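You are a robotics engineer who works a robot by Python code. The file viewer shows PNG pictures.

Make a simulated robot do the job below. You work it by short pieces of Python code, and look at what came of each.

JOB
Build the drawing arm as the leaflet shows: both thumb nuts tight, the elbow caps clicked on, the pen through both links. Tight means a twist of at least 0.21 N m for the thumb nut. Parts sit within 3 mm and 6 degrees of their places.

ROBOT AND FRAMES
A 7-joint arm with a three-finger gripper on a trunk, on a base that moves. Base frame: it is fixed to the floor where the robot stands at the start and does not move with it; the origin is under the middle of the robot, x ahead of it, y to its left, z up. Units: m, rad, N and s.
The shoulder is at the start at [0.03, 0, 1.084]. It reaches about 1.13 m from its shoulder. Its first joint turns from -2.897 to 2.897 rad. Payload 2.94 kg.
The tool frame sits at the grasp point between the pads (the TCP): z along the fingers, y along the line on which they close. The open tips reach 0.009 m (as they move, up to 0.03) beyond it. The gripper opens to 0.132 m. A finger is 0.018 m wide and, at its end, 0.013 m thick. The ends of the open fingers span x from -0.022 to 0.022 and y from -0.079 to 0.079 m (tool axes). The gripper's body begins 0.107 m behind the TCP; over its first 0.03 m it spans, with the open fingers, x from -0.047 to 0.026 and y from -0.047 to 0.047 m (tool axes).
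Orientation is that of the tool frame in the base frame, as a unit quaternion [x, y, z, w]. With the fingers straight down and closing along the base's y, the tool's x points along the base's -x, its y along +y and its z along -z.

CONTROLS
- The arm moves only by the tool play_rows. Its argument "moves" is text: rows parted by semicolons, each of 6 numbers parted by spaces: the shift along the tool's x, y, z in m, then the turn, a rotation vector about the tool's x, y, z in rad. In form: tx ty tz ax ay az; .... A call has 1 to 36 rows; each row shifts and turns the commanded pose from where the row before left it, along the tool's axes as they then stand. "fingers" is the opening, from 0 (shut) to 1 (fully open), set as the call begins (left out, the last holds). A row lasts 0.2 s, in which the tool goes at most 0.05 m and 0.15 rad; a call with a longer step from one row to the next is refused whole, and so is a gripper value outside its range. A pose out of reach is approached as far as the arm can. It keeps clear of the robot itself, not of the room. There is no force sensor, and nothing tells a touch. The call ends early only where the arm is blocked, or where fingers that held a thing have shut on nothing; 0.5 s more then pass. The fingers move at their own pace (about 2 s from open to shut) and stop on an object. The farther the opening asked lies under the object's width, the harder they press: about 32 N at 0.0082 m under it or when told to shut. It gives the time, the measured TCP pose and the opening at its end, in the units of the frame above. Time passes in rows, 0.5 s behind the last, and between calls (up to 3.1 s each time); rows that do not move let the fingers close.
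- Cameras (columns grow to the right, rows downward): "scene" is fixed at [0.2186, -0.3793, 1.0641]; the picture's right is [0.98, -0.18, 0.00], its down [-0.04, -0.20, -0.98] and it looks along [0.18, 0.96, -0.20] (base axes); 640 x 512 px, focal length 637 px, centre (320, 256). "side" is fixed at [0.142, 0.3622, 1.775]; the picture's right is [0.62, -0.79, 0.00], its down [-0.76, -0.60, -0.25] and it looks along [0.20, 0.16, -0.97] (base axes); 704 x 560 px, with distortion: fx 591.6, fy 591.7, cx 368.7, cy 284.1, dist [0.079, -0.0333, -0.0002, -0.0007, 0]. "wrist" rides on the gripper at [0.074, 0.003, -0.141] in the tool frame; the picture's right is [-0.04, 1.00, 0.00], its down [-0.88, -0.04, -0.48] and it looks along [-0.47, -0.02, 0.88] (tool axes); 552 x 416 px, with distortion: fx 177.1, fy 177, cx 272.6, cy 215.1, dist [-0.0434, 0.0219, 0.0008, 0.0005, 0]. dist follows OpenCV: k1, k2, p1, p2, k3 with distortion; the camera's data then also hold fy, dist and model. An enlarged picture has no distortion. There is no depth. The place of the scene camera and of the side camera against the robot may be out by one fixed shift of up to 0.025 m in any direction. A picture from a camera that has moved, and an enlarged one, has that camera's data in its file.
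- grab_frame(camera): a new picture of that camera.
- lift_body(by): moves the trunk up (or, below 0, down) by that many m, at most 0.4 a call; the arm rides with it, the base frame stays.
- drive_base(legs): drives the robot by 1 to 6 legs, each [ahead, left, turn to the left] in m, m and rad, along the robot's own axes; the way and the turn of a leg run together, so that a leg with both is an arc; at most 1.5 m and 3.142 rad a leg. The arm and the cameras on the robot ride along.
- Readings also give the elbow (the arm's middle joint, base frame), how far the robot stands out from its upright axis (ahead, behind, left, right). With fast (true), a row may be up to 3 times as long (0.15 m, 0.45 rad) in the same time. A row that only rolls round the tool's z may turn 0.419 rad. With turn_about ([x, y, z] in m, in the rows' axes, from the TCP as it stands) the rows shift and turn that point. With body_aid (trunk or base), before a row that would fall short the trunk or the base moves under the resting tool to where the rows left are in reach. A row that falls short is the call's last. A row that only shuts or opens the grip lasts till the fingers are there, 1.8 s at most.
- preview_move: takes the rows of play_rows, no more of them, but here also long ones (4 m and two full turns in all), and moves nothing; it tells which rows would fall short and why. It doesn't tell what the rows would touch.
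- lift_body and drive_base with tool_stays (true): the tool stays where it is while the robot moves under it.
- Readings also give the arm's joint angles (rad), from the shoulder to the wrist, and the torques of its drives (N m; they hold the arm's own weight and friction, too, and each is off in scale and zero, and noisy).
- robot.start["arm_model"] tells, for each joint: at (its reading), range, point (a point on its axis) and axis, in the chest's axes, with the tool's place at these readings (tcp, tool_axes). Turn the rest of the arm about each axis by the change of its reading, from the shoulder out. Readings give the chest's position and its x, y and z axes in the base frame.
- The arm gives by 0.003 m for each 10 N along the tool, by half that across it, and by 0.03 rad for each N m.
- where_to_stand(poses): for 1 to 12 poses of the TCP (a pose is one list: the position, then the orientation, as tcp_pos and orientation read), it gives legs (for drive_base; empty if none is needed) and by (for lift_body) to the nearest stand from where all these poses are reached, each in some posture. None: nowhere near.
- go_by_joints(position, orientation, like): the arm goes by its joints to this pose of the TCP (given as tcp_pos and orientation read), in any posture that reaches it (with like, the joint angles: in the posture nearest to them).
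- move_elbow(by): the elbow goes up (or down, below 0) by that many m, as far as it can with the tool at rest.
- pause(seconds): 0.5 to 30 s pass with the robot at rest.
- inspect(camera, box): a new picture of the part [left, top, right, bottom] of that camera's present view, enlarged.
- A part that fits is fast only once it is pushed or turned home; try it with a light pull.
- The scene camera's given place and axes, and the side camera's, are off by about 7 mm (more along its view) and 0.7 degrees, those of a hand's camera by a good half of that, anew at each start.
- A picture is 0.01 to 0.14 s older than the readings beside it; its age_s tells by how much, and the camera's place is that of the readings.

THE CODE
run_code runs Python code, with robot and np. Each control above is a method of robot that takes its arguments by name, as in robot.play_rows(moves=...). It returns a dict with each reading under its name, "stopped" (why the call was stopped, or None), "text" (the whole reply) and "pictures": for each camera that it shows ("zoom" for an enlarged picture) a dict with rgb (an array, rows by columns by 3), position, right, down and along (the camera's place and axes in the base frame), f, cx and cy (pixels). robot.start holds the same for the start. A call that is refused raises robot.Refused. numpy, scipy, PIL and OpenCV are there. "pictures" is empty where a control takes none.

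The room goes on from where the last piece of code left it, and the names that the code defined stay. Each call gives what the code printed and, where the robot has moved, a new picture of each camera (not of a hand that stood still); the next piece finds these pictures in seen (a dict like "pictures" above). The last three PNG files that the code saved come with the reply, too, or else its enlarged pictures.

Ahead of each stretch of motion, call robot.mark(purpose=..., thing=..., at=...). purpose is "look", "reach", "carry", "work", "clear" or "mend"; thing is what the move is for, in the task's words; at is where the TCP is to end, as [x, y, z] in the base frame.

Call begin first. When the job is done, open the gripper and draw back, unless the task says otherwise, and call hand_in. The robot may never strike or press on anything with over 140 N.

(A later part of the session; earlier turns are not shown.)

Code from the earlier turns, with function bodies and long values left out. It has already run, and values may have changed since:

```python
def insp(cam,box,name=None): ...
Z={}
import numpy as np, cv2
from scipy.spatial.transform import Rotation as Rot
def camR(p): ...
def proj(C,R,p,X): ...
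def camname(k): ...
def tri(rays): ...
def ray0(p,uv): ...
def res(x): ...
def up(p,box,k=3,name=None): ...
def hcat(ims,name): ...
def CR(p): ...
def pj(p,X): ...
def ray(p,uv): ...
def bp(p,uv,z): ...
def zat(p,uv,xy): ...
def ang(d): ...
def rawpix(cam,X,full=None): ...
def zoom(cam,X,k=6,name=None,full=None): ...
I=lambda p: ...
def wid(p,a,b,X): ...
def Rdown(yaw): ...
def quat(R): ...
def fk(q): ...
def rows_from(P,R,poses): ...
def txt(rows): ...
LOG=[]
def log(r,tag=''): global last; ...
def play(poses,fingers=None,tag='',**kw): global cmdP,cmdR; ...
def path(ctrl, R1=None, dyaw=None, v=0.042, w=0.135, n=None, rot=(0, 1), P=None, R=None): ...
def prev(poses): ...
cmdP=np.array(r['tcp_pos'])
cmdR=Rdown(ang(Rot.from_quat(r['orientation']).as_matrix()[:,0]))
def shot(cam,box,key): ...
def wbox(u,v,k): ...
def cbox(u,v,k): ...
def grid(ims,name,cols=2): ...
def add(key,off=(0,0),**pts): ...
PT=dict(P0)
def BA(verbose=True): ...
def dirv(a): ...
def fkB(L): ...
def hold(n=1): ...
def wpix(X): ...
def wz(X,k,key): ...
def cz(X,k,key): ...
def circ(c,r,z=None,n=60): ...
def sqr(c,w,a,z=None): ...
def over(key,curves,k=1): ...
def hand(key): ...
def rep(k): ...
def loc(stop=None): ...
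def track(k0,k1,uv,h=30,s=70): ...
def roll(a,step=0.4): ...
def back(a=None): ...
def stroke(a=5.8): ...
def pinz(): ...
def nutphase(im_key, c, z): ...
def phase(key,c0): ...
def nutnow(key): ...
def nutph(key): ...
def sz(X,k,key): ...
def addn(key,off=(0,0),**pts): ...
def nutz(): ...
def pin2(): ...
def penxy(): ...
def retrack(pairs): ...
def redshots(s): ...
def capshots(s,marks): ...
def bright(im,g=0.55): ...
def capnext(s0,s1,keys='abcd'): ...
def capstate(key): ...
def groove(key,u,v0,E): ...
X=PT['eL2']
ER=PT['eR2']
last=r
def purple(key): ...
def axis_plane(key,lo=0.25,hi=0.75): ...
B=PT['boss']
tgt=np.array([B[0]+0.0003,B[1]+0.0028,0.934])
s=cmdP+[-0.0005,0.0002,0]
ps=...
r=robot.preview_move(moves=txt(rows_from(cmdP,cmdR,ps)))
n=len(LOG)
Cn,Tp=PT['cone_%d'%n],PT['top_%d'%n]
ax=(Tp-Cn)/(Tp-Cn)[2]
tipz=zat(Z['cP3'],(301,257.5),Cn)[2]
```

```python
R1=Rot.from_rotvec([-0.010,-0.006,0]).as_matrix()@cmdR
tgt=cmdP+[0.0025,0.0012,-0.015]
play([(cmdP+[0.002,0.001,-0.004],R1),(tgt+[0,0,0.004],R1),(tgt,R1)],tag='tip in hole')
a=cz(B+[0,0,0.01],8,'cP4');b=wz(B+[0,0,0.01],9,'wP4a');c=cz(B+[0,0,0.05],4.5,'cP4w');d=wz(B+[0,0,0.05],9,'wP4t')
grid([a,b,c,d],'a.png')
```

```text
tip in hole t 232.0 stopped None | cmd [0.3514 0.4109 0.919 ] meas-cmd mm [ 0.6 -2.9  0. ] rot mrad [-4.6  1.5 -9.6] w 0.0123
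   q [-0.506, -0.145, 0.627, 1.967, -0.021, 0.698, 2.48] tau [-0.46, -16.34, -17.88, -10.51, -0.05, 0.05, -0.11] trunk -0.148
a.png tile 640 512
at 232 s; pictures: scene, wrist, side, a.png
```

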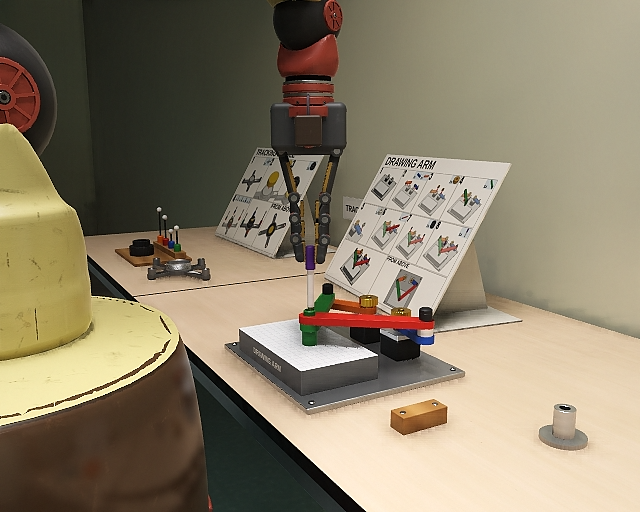

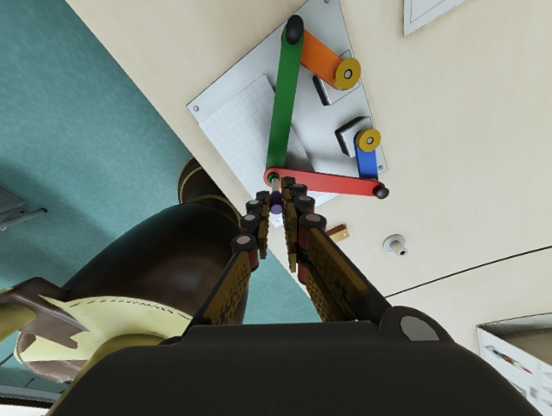

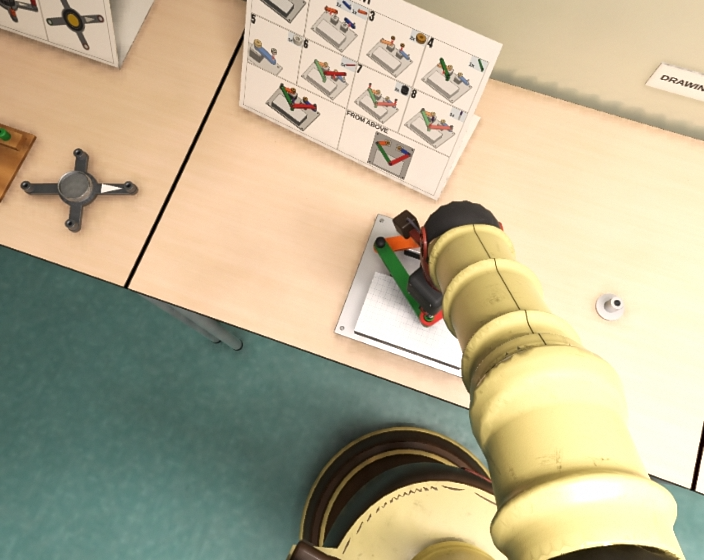

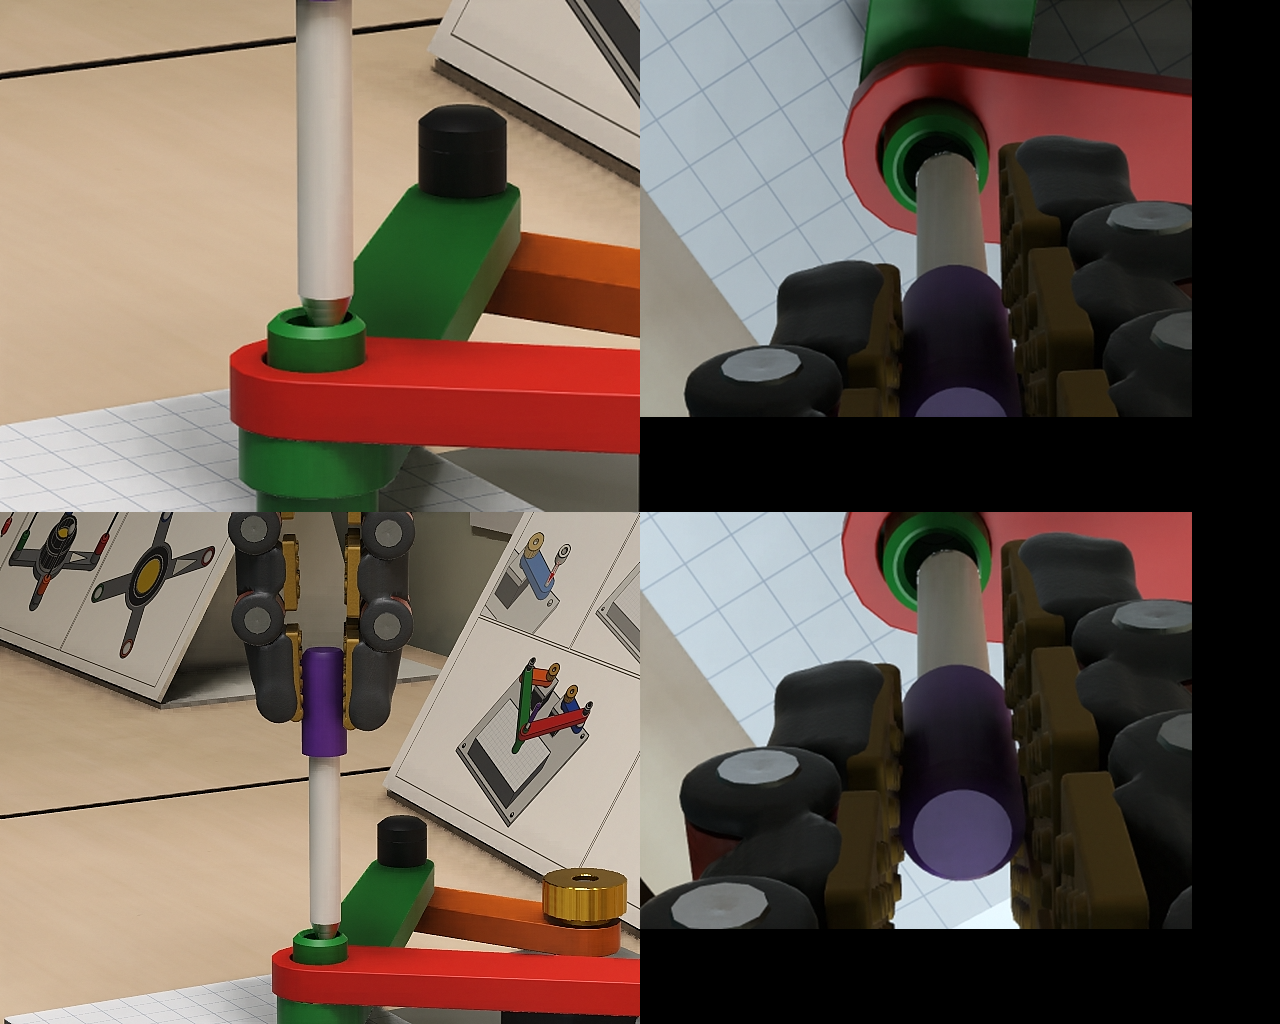

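```python
for c,m in zip('bcd',['sFL','sBR','sBL']): wz(PT[m],6,'wP4'+c)
retrack([('wP3'+c,'wP4'+c) for c in 'bc'])
addn('wP4t',(640,512),top_=(963,833))
addn('wP4a',(640,0),boss=(937,165),cone_=(946.3,179))
addn('cP4',(0,0),cone_=(325.7,294.5))
addn('cP4w',(0,512),top_=(324,650))
t_,R_=loc();n=len(LOG)
Cn,Tp=PT['cone_%d'%n],PT['top_%d'%n];ax=(Tp-Cn)/(Tp-Cn)[2]
print('err',B-Cn,'axis',ax,'tip z',Tp[2]-0.0902)
over('wP4a',[circ(Cn,0.00435,n=24),circ(B,0.0049,n=20),circ(B-[0,0,0.0015],0.008,n=24)],3).crop((600,200,1200,800)).save('b.png')
```

```text
res wP4c sBR [0.1 1.5]
  res wP4c shR [-1.  -1.9]
wP4b tip [0.3499 0.4075 0.8956] -cmd [ -1.5  -3.3 -23.4] -read [ -2.1  -0.5 -23.4] rot [ -5.   -0.4 -11.6]
   cone_122 [0.3498 0.406  0.8365] in hand [-0.0007 -0.0003  0.0591]
   top_122 [0.3499 0.4062 0.9168] in hand [-0.0016  0.0004 -0.0211]
err [-0.0013  0.0009 -0.0043] axis [0.0007 0.0026 1.    ] tip z 0.8266131144917701
at 232 s; pictures: b.png
```

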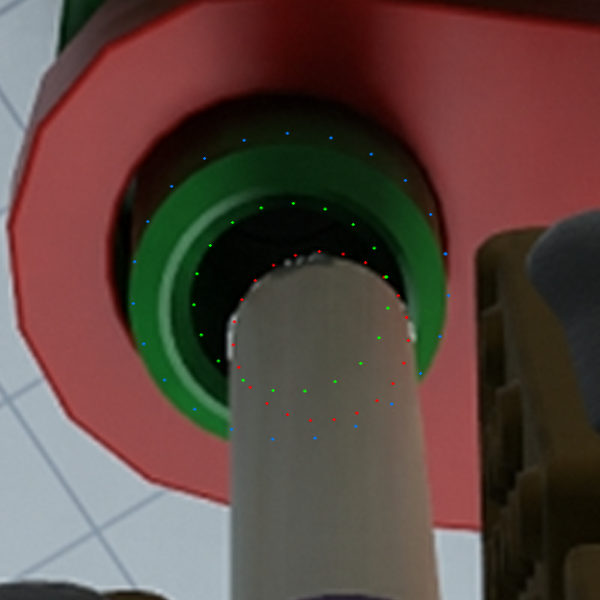

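```python
robot.mark(purpose='work',thing='pen',at=[0.3507,0.4087,0.8785])
c0=cmdP.copy()
play([(c0+[-0.0011,0.0006,-0.002],cmdR),(c0+[-0.0012,0.0006,-0.007],cmdR),(c0+[-0.0012,0.0006,-0.013],cmdR)],tag='shaft in')
a=cz(B+[0,0,0.01],8,'cP5');c=cz(B+[0,0,0.05],4.5,'cP5w');b=wz(B+[0,0,0.03],9,'wP5a')
def pentop(key):
    m=purple(key);v,u=np.nonzero(m);return zat(Z[key],(u.mean()+.5,v.mean()+.5),B)
print(pentop('cP4w'),pentop('cP5w'))
grid([a,b,c],'a.png')
```

```text
shaft in t 232.9 stopped None | cmd [0.3502 0.4115 0.906 ] meas-cmd mm [ 1.  -2.5  1.7] rot mrad [-4.6  1.5 -9.6] w 0.0123
   q [-0.508, -0.133, 0.641, 1.967, -0.021, 0.67, 2.482] tau [0.16, -17.09, -18.1, -10.48, -0.06, 0.06, -0.08] trunk -0.148
[0.3496 0.4067 0.9007] [0.3485 0.4069 0.8889]
a.png tile 640 512
at 233 s; pictures: scene, wrist, side, a.png
```

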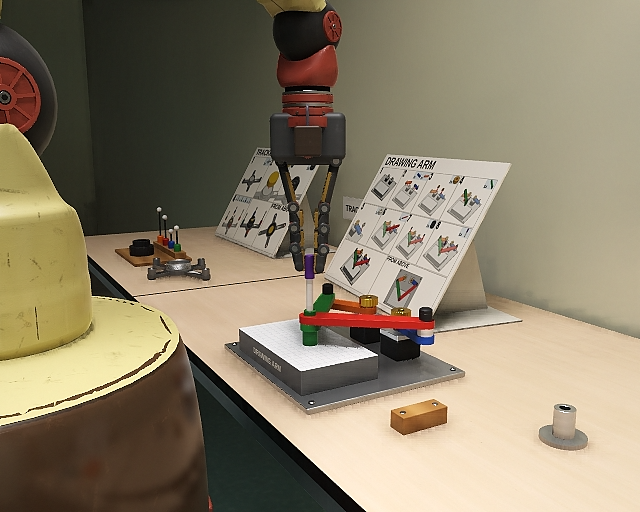

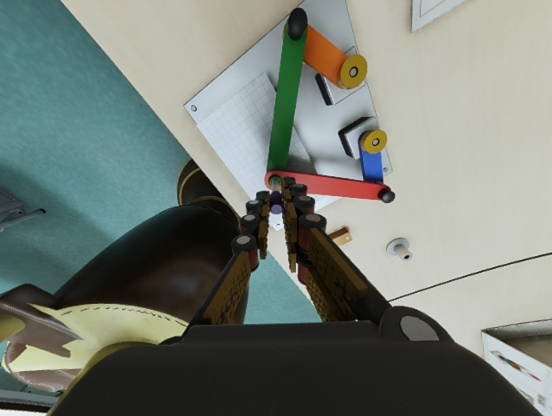

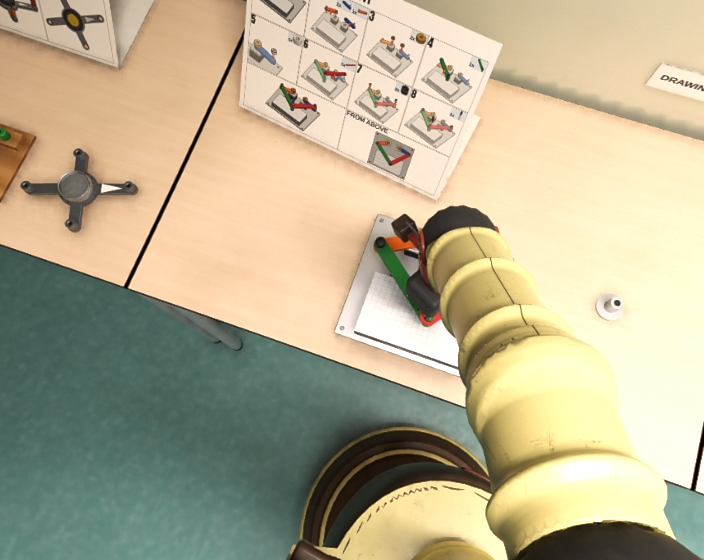

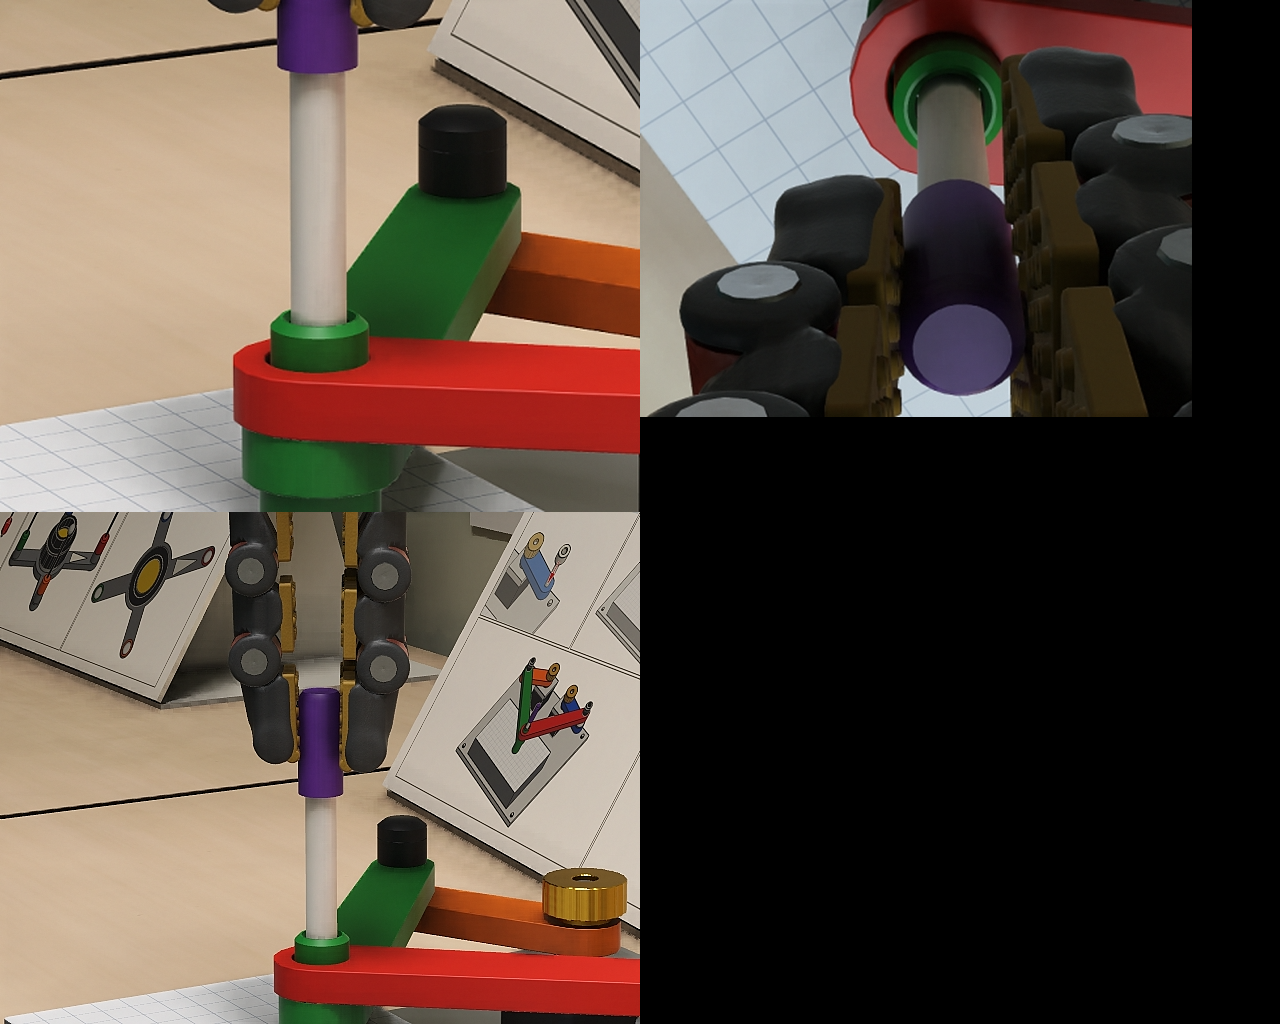

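```python
c0=cmdP.copy()
play([(c0+[0,0,-z],cmdR) for z in (0.006,0.015,0.023,0.0275,0.0295)],tag='pen down')
a=cz(B+[0,0,0.01],8,'cP6');c=cz(B+[0,0,0.05],4.5,'cP6w');b=wz(B+[0,0,0.02],9,'wP6a');d=cz(B-[0,0,0.02],8,'cP6f')
print(pentop('cP5w'),pentop('cP6w'),'tip z',0.8266+(pentop('cP6w')-pentop('cP4w'))[2])
grid([a,b,c,d],'a.png')
```

```text
pen down t 234.1 stopped None | cmd [0.3502 0.4115 0.8765] meas-cmd mm [ 1.  -4.   1.7] rot mrad [-4.6  1.5 -9.6] w 0.0123
   q [-0.51, -0.096, 0.677, 1.962, -0.024, 0.6, 2.487] tau [0.22, -16.55, -16.61, -8.53, 0.04, 0.19, -0.09] trunk -0.148
[0.3485 0.4069 0.8889] [0.348  0.407  0.8597] tip z 0.7856097184470202
a.png tile 640 512
at 234 s; pictures: scene, wrist, side, a.png
```

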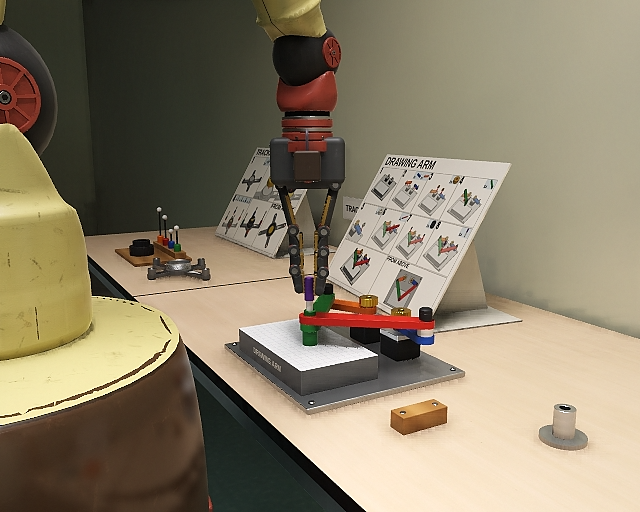

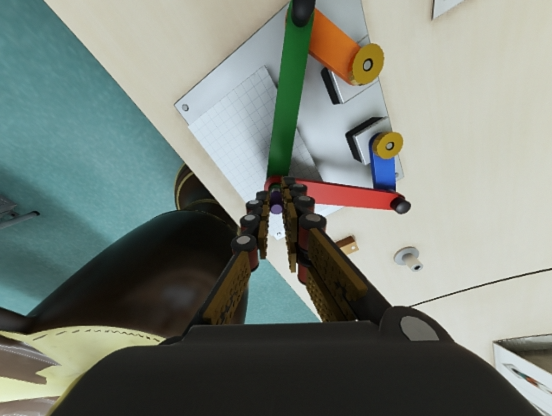

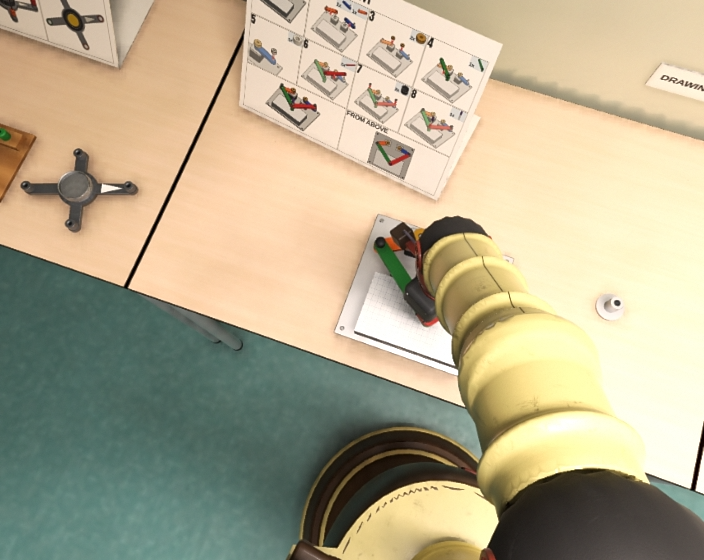

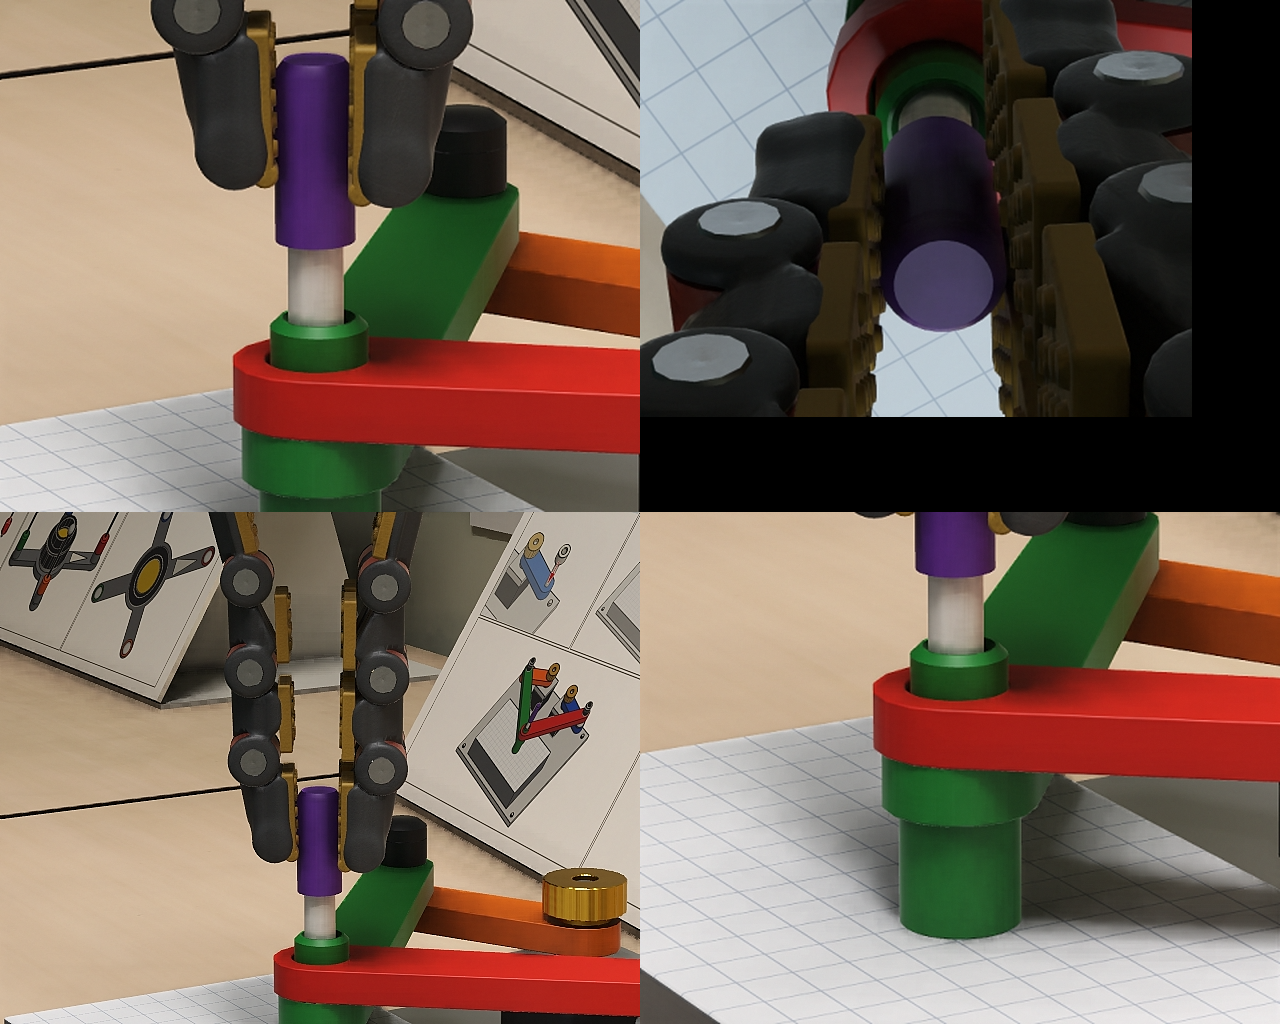

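```python
end=cmdP+[-0.035,0.0,0.15]
robot.mark(purpose='clear',thing='pen',at=end.tolist())
play(hold(1),fingers=0.032/0.132,tag='release pen')
ps=path([cmdP+[0,0,0.04],cmdP+[0,0,0.09],end]);prev(ps)
if last['gripper_width']>0.028:
    play(ps,fingers=0.6,tag='draw back')
a=cz(B+[0,0,0.0],6,'cF0');b=cz(X+[0,0,0.012],8,'cF1');c=cz(ER+[0,0,0.012],8,'cF2');d=cz((PT['shL']+PT['shR'])/2-[0,0,0.005],6,'cF3');cz(B+[0,0,0.05],4.5,'cF4')
print('left',groove('cF1',318,327,X),'right',groove('cF2',315,345,ER),'pen tip z',0.8266+(pentop('cF4')-pentop('cP4w'))[2])
grid([a,b,c,d],'a.png')
```

```text
release pen t 235.1 stopped None | cmd [0.3502 0.4115 0.8765] meas-cmd mm [ 0.2 -4.   1.5] rot mrad [ -3.    2.8 -12.4] w 0.0317
   q [-0.508, -0.094, 0.679, 1.96, -0.023, 0.599, 2.485] tau [-0.42, -17.38, -18.06, -9.82, -0.06, 0.09, -0.11] trunk -0.148
7 every row is in reach
draw back t 236.9 stopped None | cmd [0.3152 0.4115 1.0265] meas-cmd mm [ 0.5 -1.2  2.2] rot mrad [-3.3  0.  -9.6] w 0.0798
   q [-0.571, -0.297, 0.492, 1.998, -0.019, 0.951, 2.539] tau [0.07, -11.55, -16.48, -13.48, 0.05, 0.11, -0.14] trunk -0.148
left -0.16758738506994497 right -0.1584278561800323 pen tip z 0.7864548094845977
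a.png tile 640 512
at 237 s; pictures: scene, wrist, side, a.png
```

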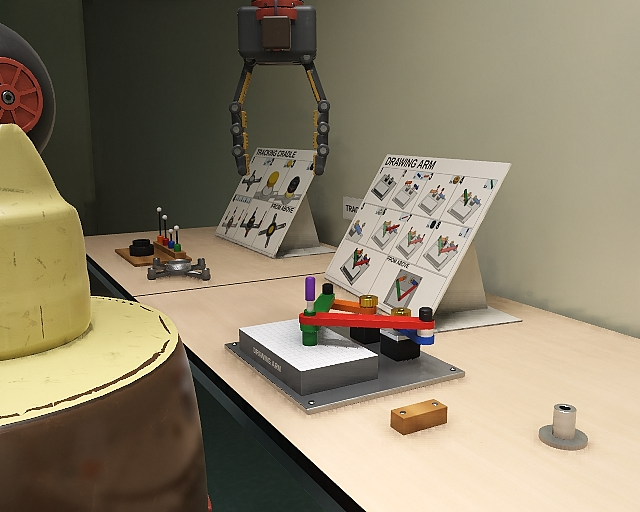

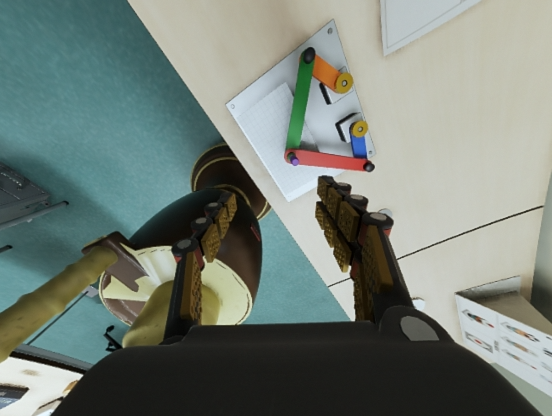

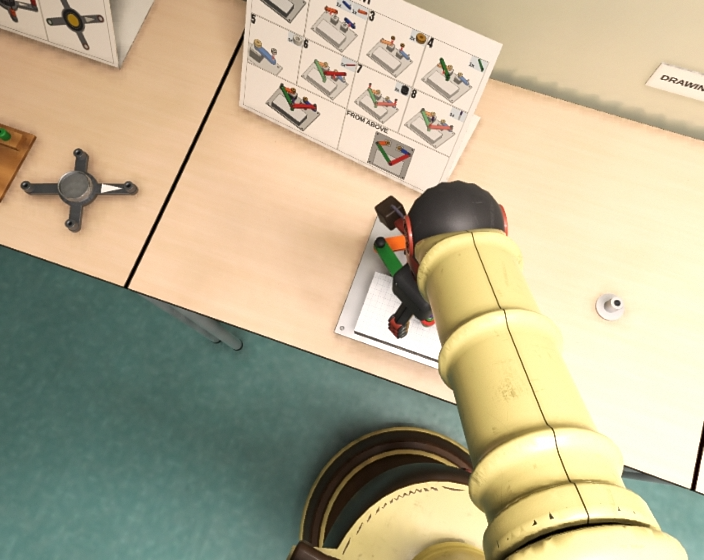

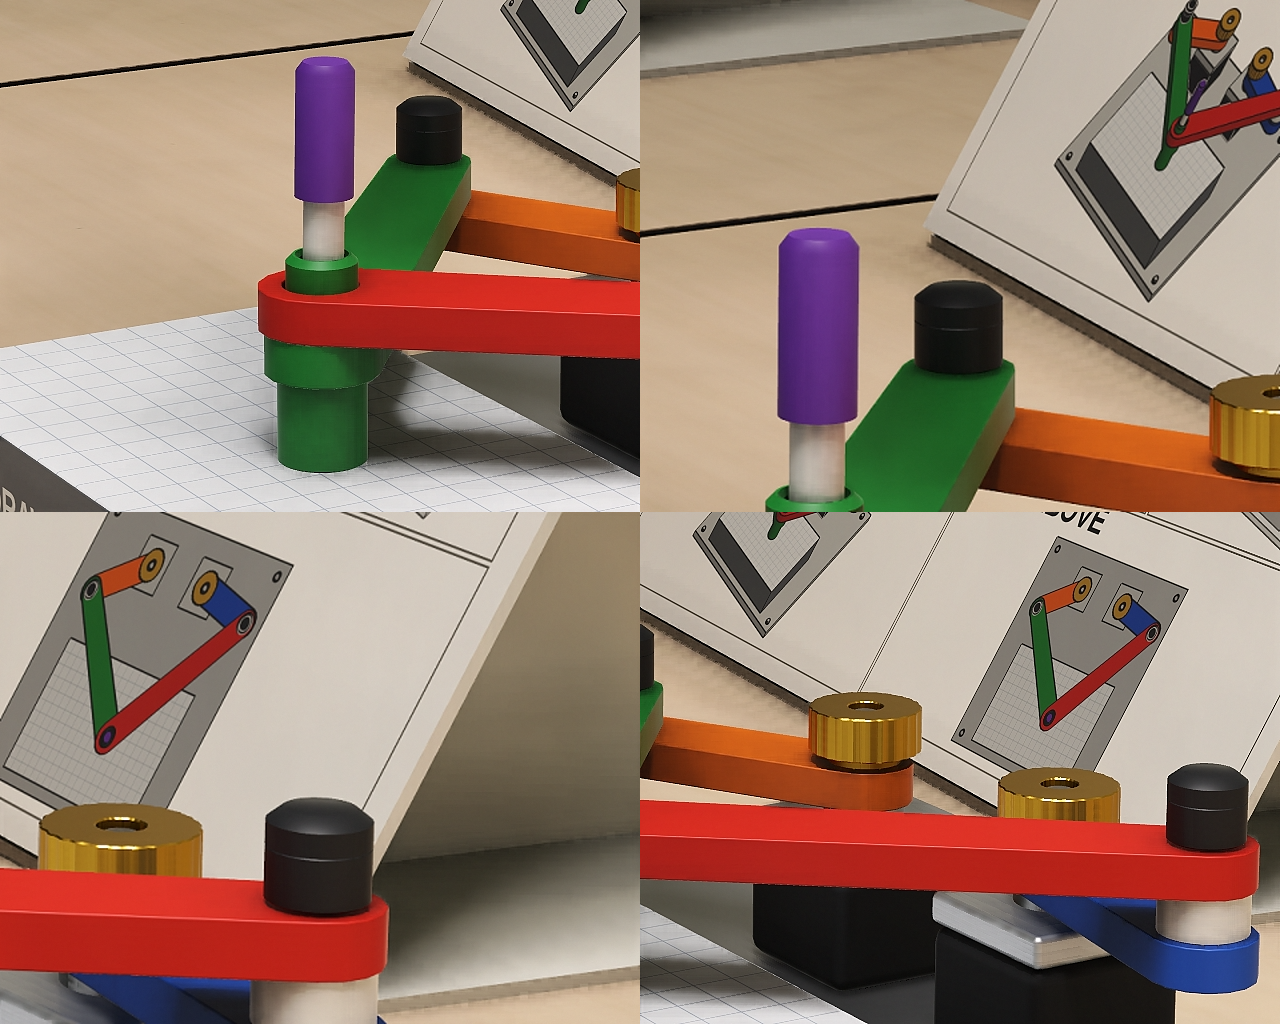

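```python
top=zat(Z['cF1'],(819-640,235),B);print('pen top',top,'tip',top[2]-0.0902,'paper',PT['pFR'][2],PT['pBR'][2])
a=wz(np.array([0.41,0.45,0.815]),3,'wF0');b=shot('side',[255,72,335,136],'sF1');c=shot('side',[355,123,435,187],'sF2');d=cz(np.array([0.41,0.43,0.80]),2.5,'cF5')
grid([a,b,c,d],'a.png')
```

```text
pen top [0.3498 0.4067 0.8757] tip 0.7855312026503867 paper 0.7851335280650046 0.7851285416695877
a.png tile 704 563
at 237 s; pictures: a.png
```

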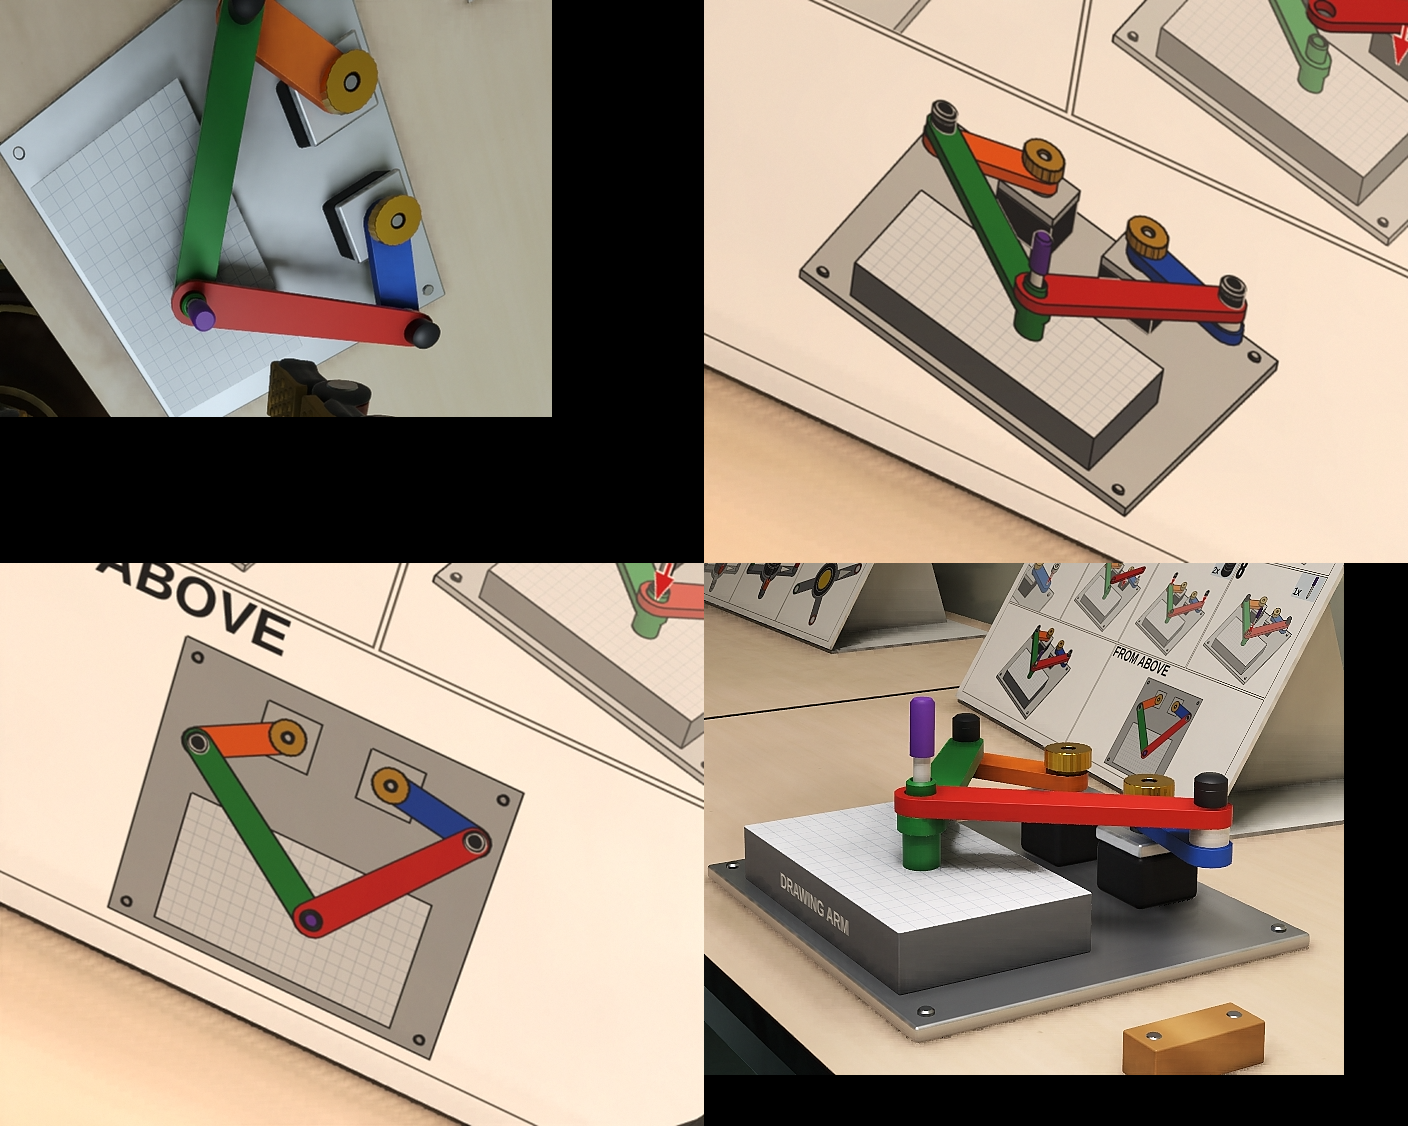

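Request:
hand_in()

```text
Handed in.
```

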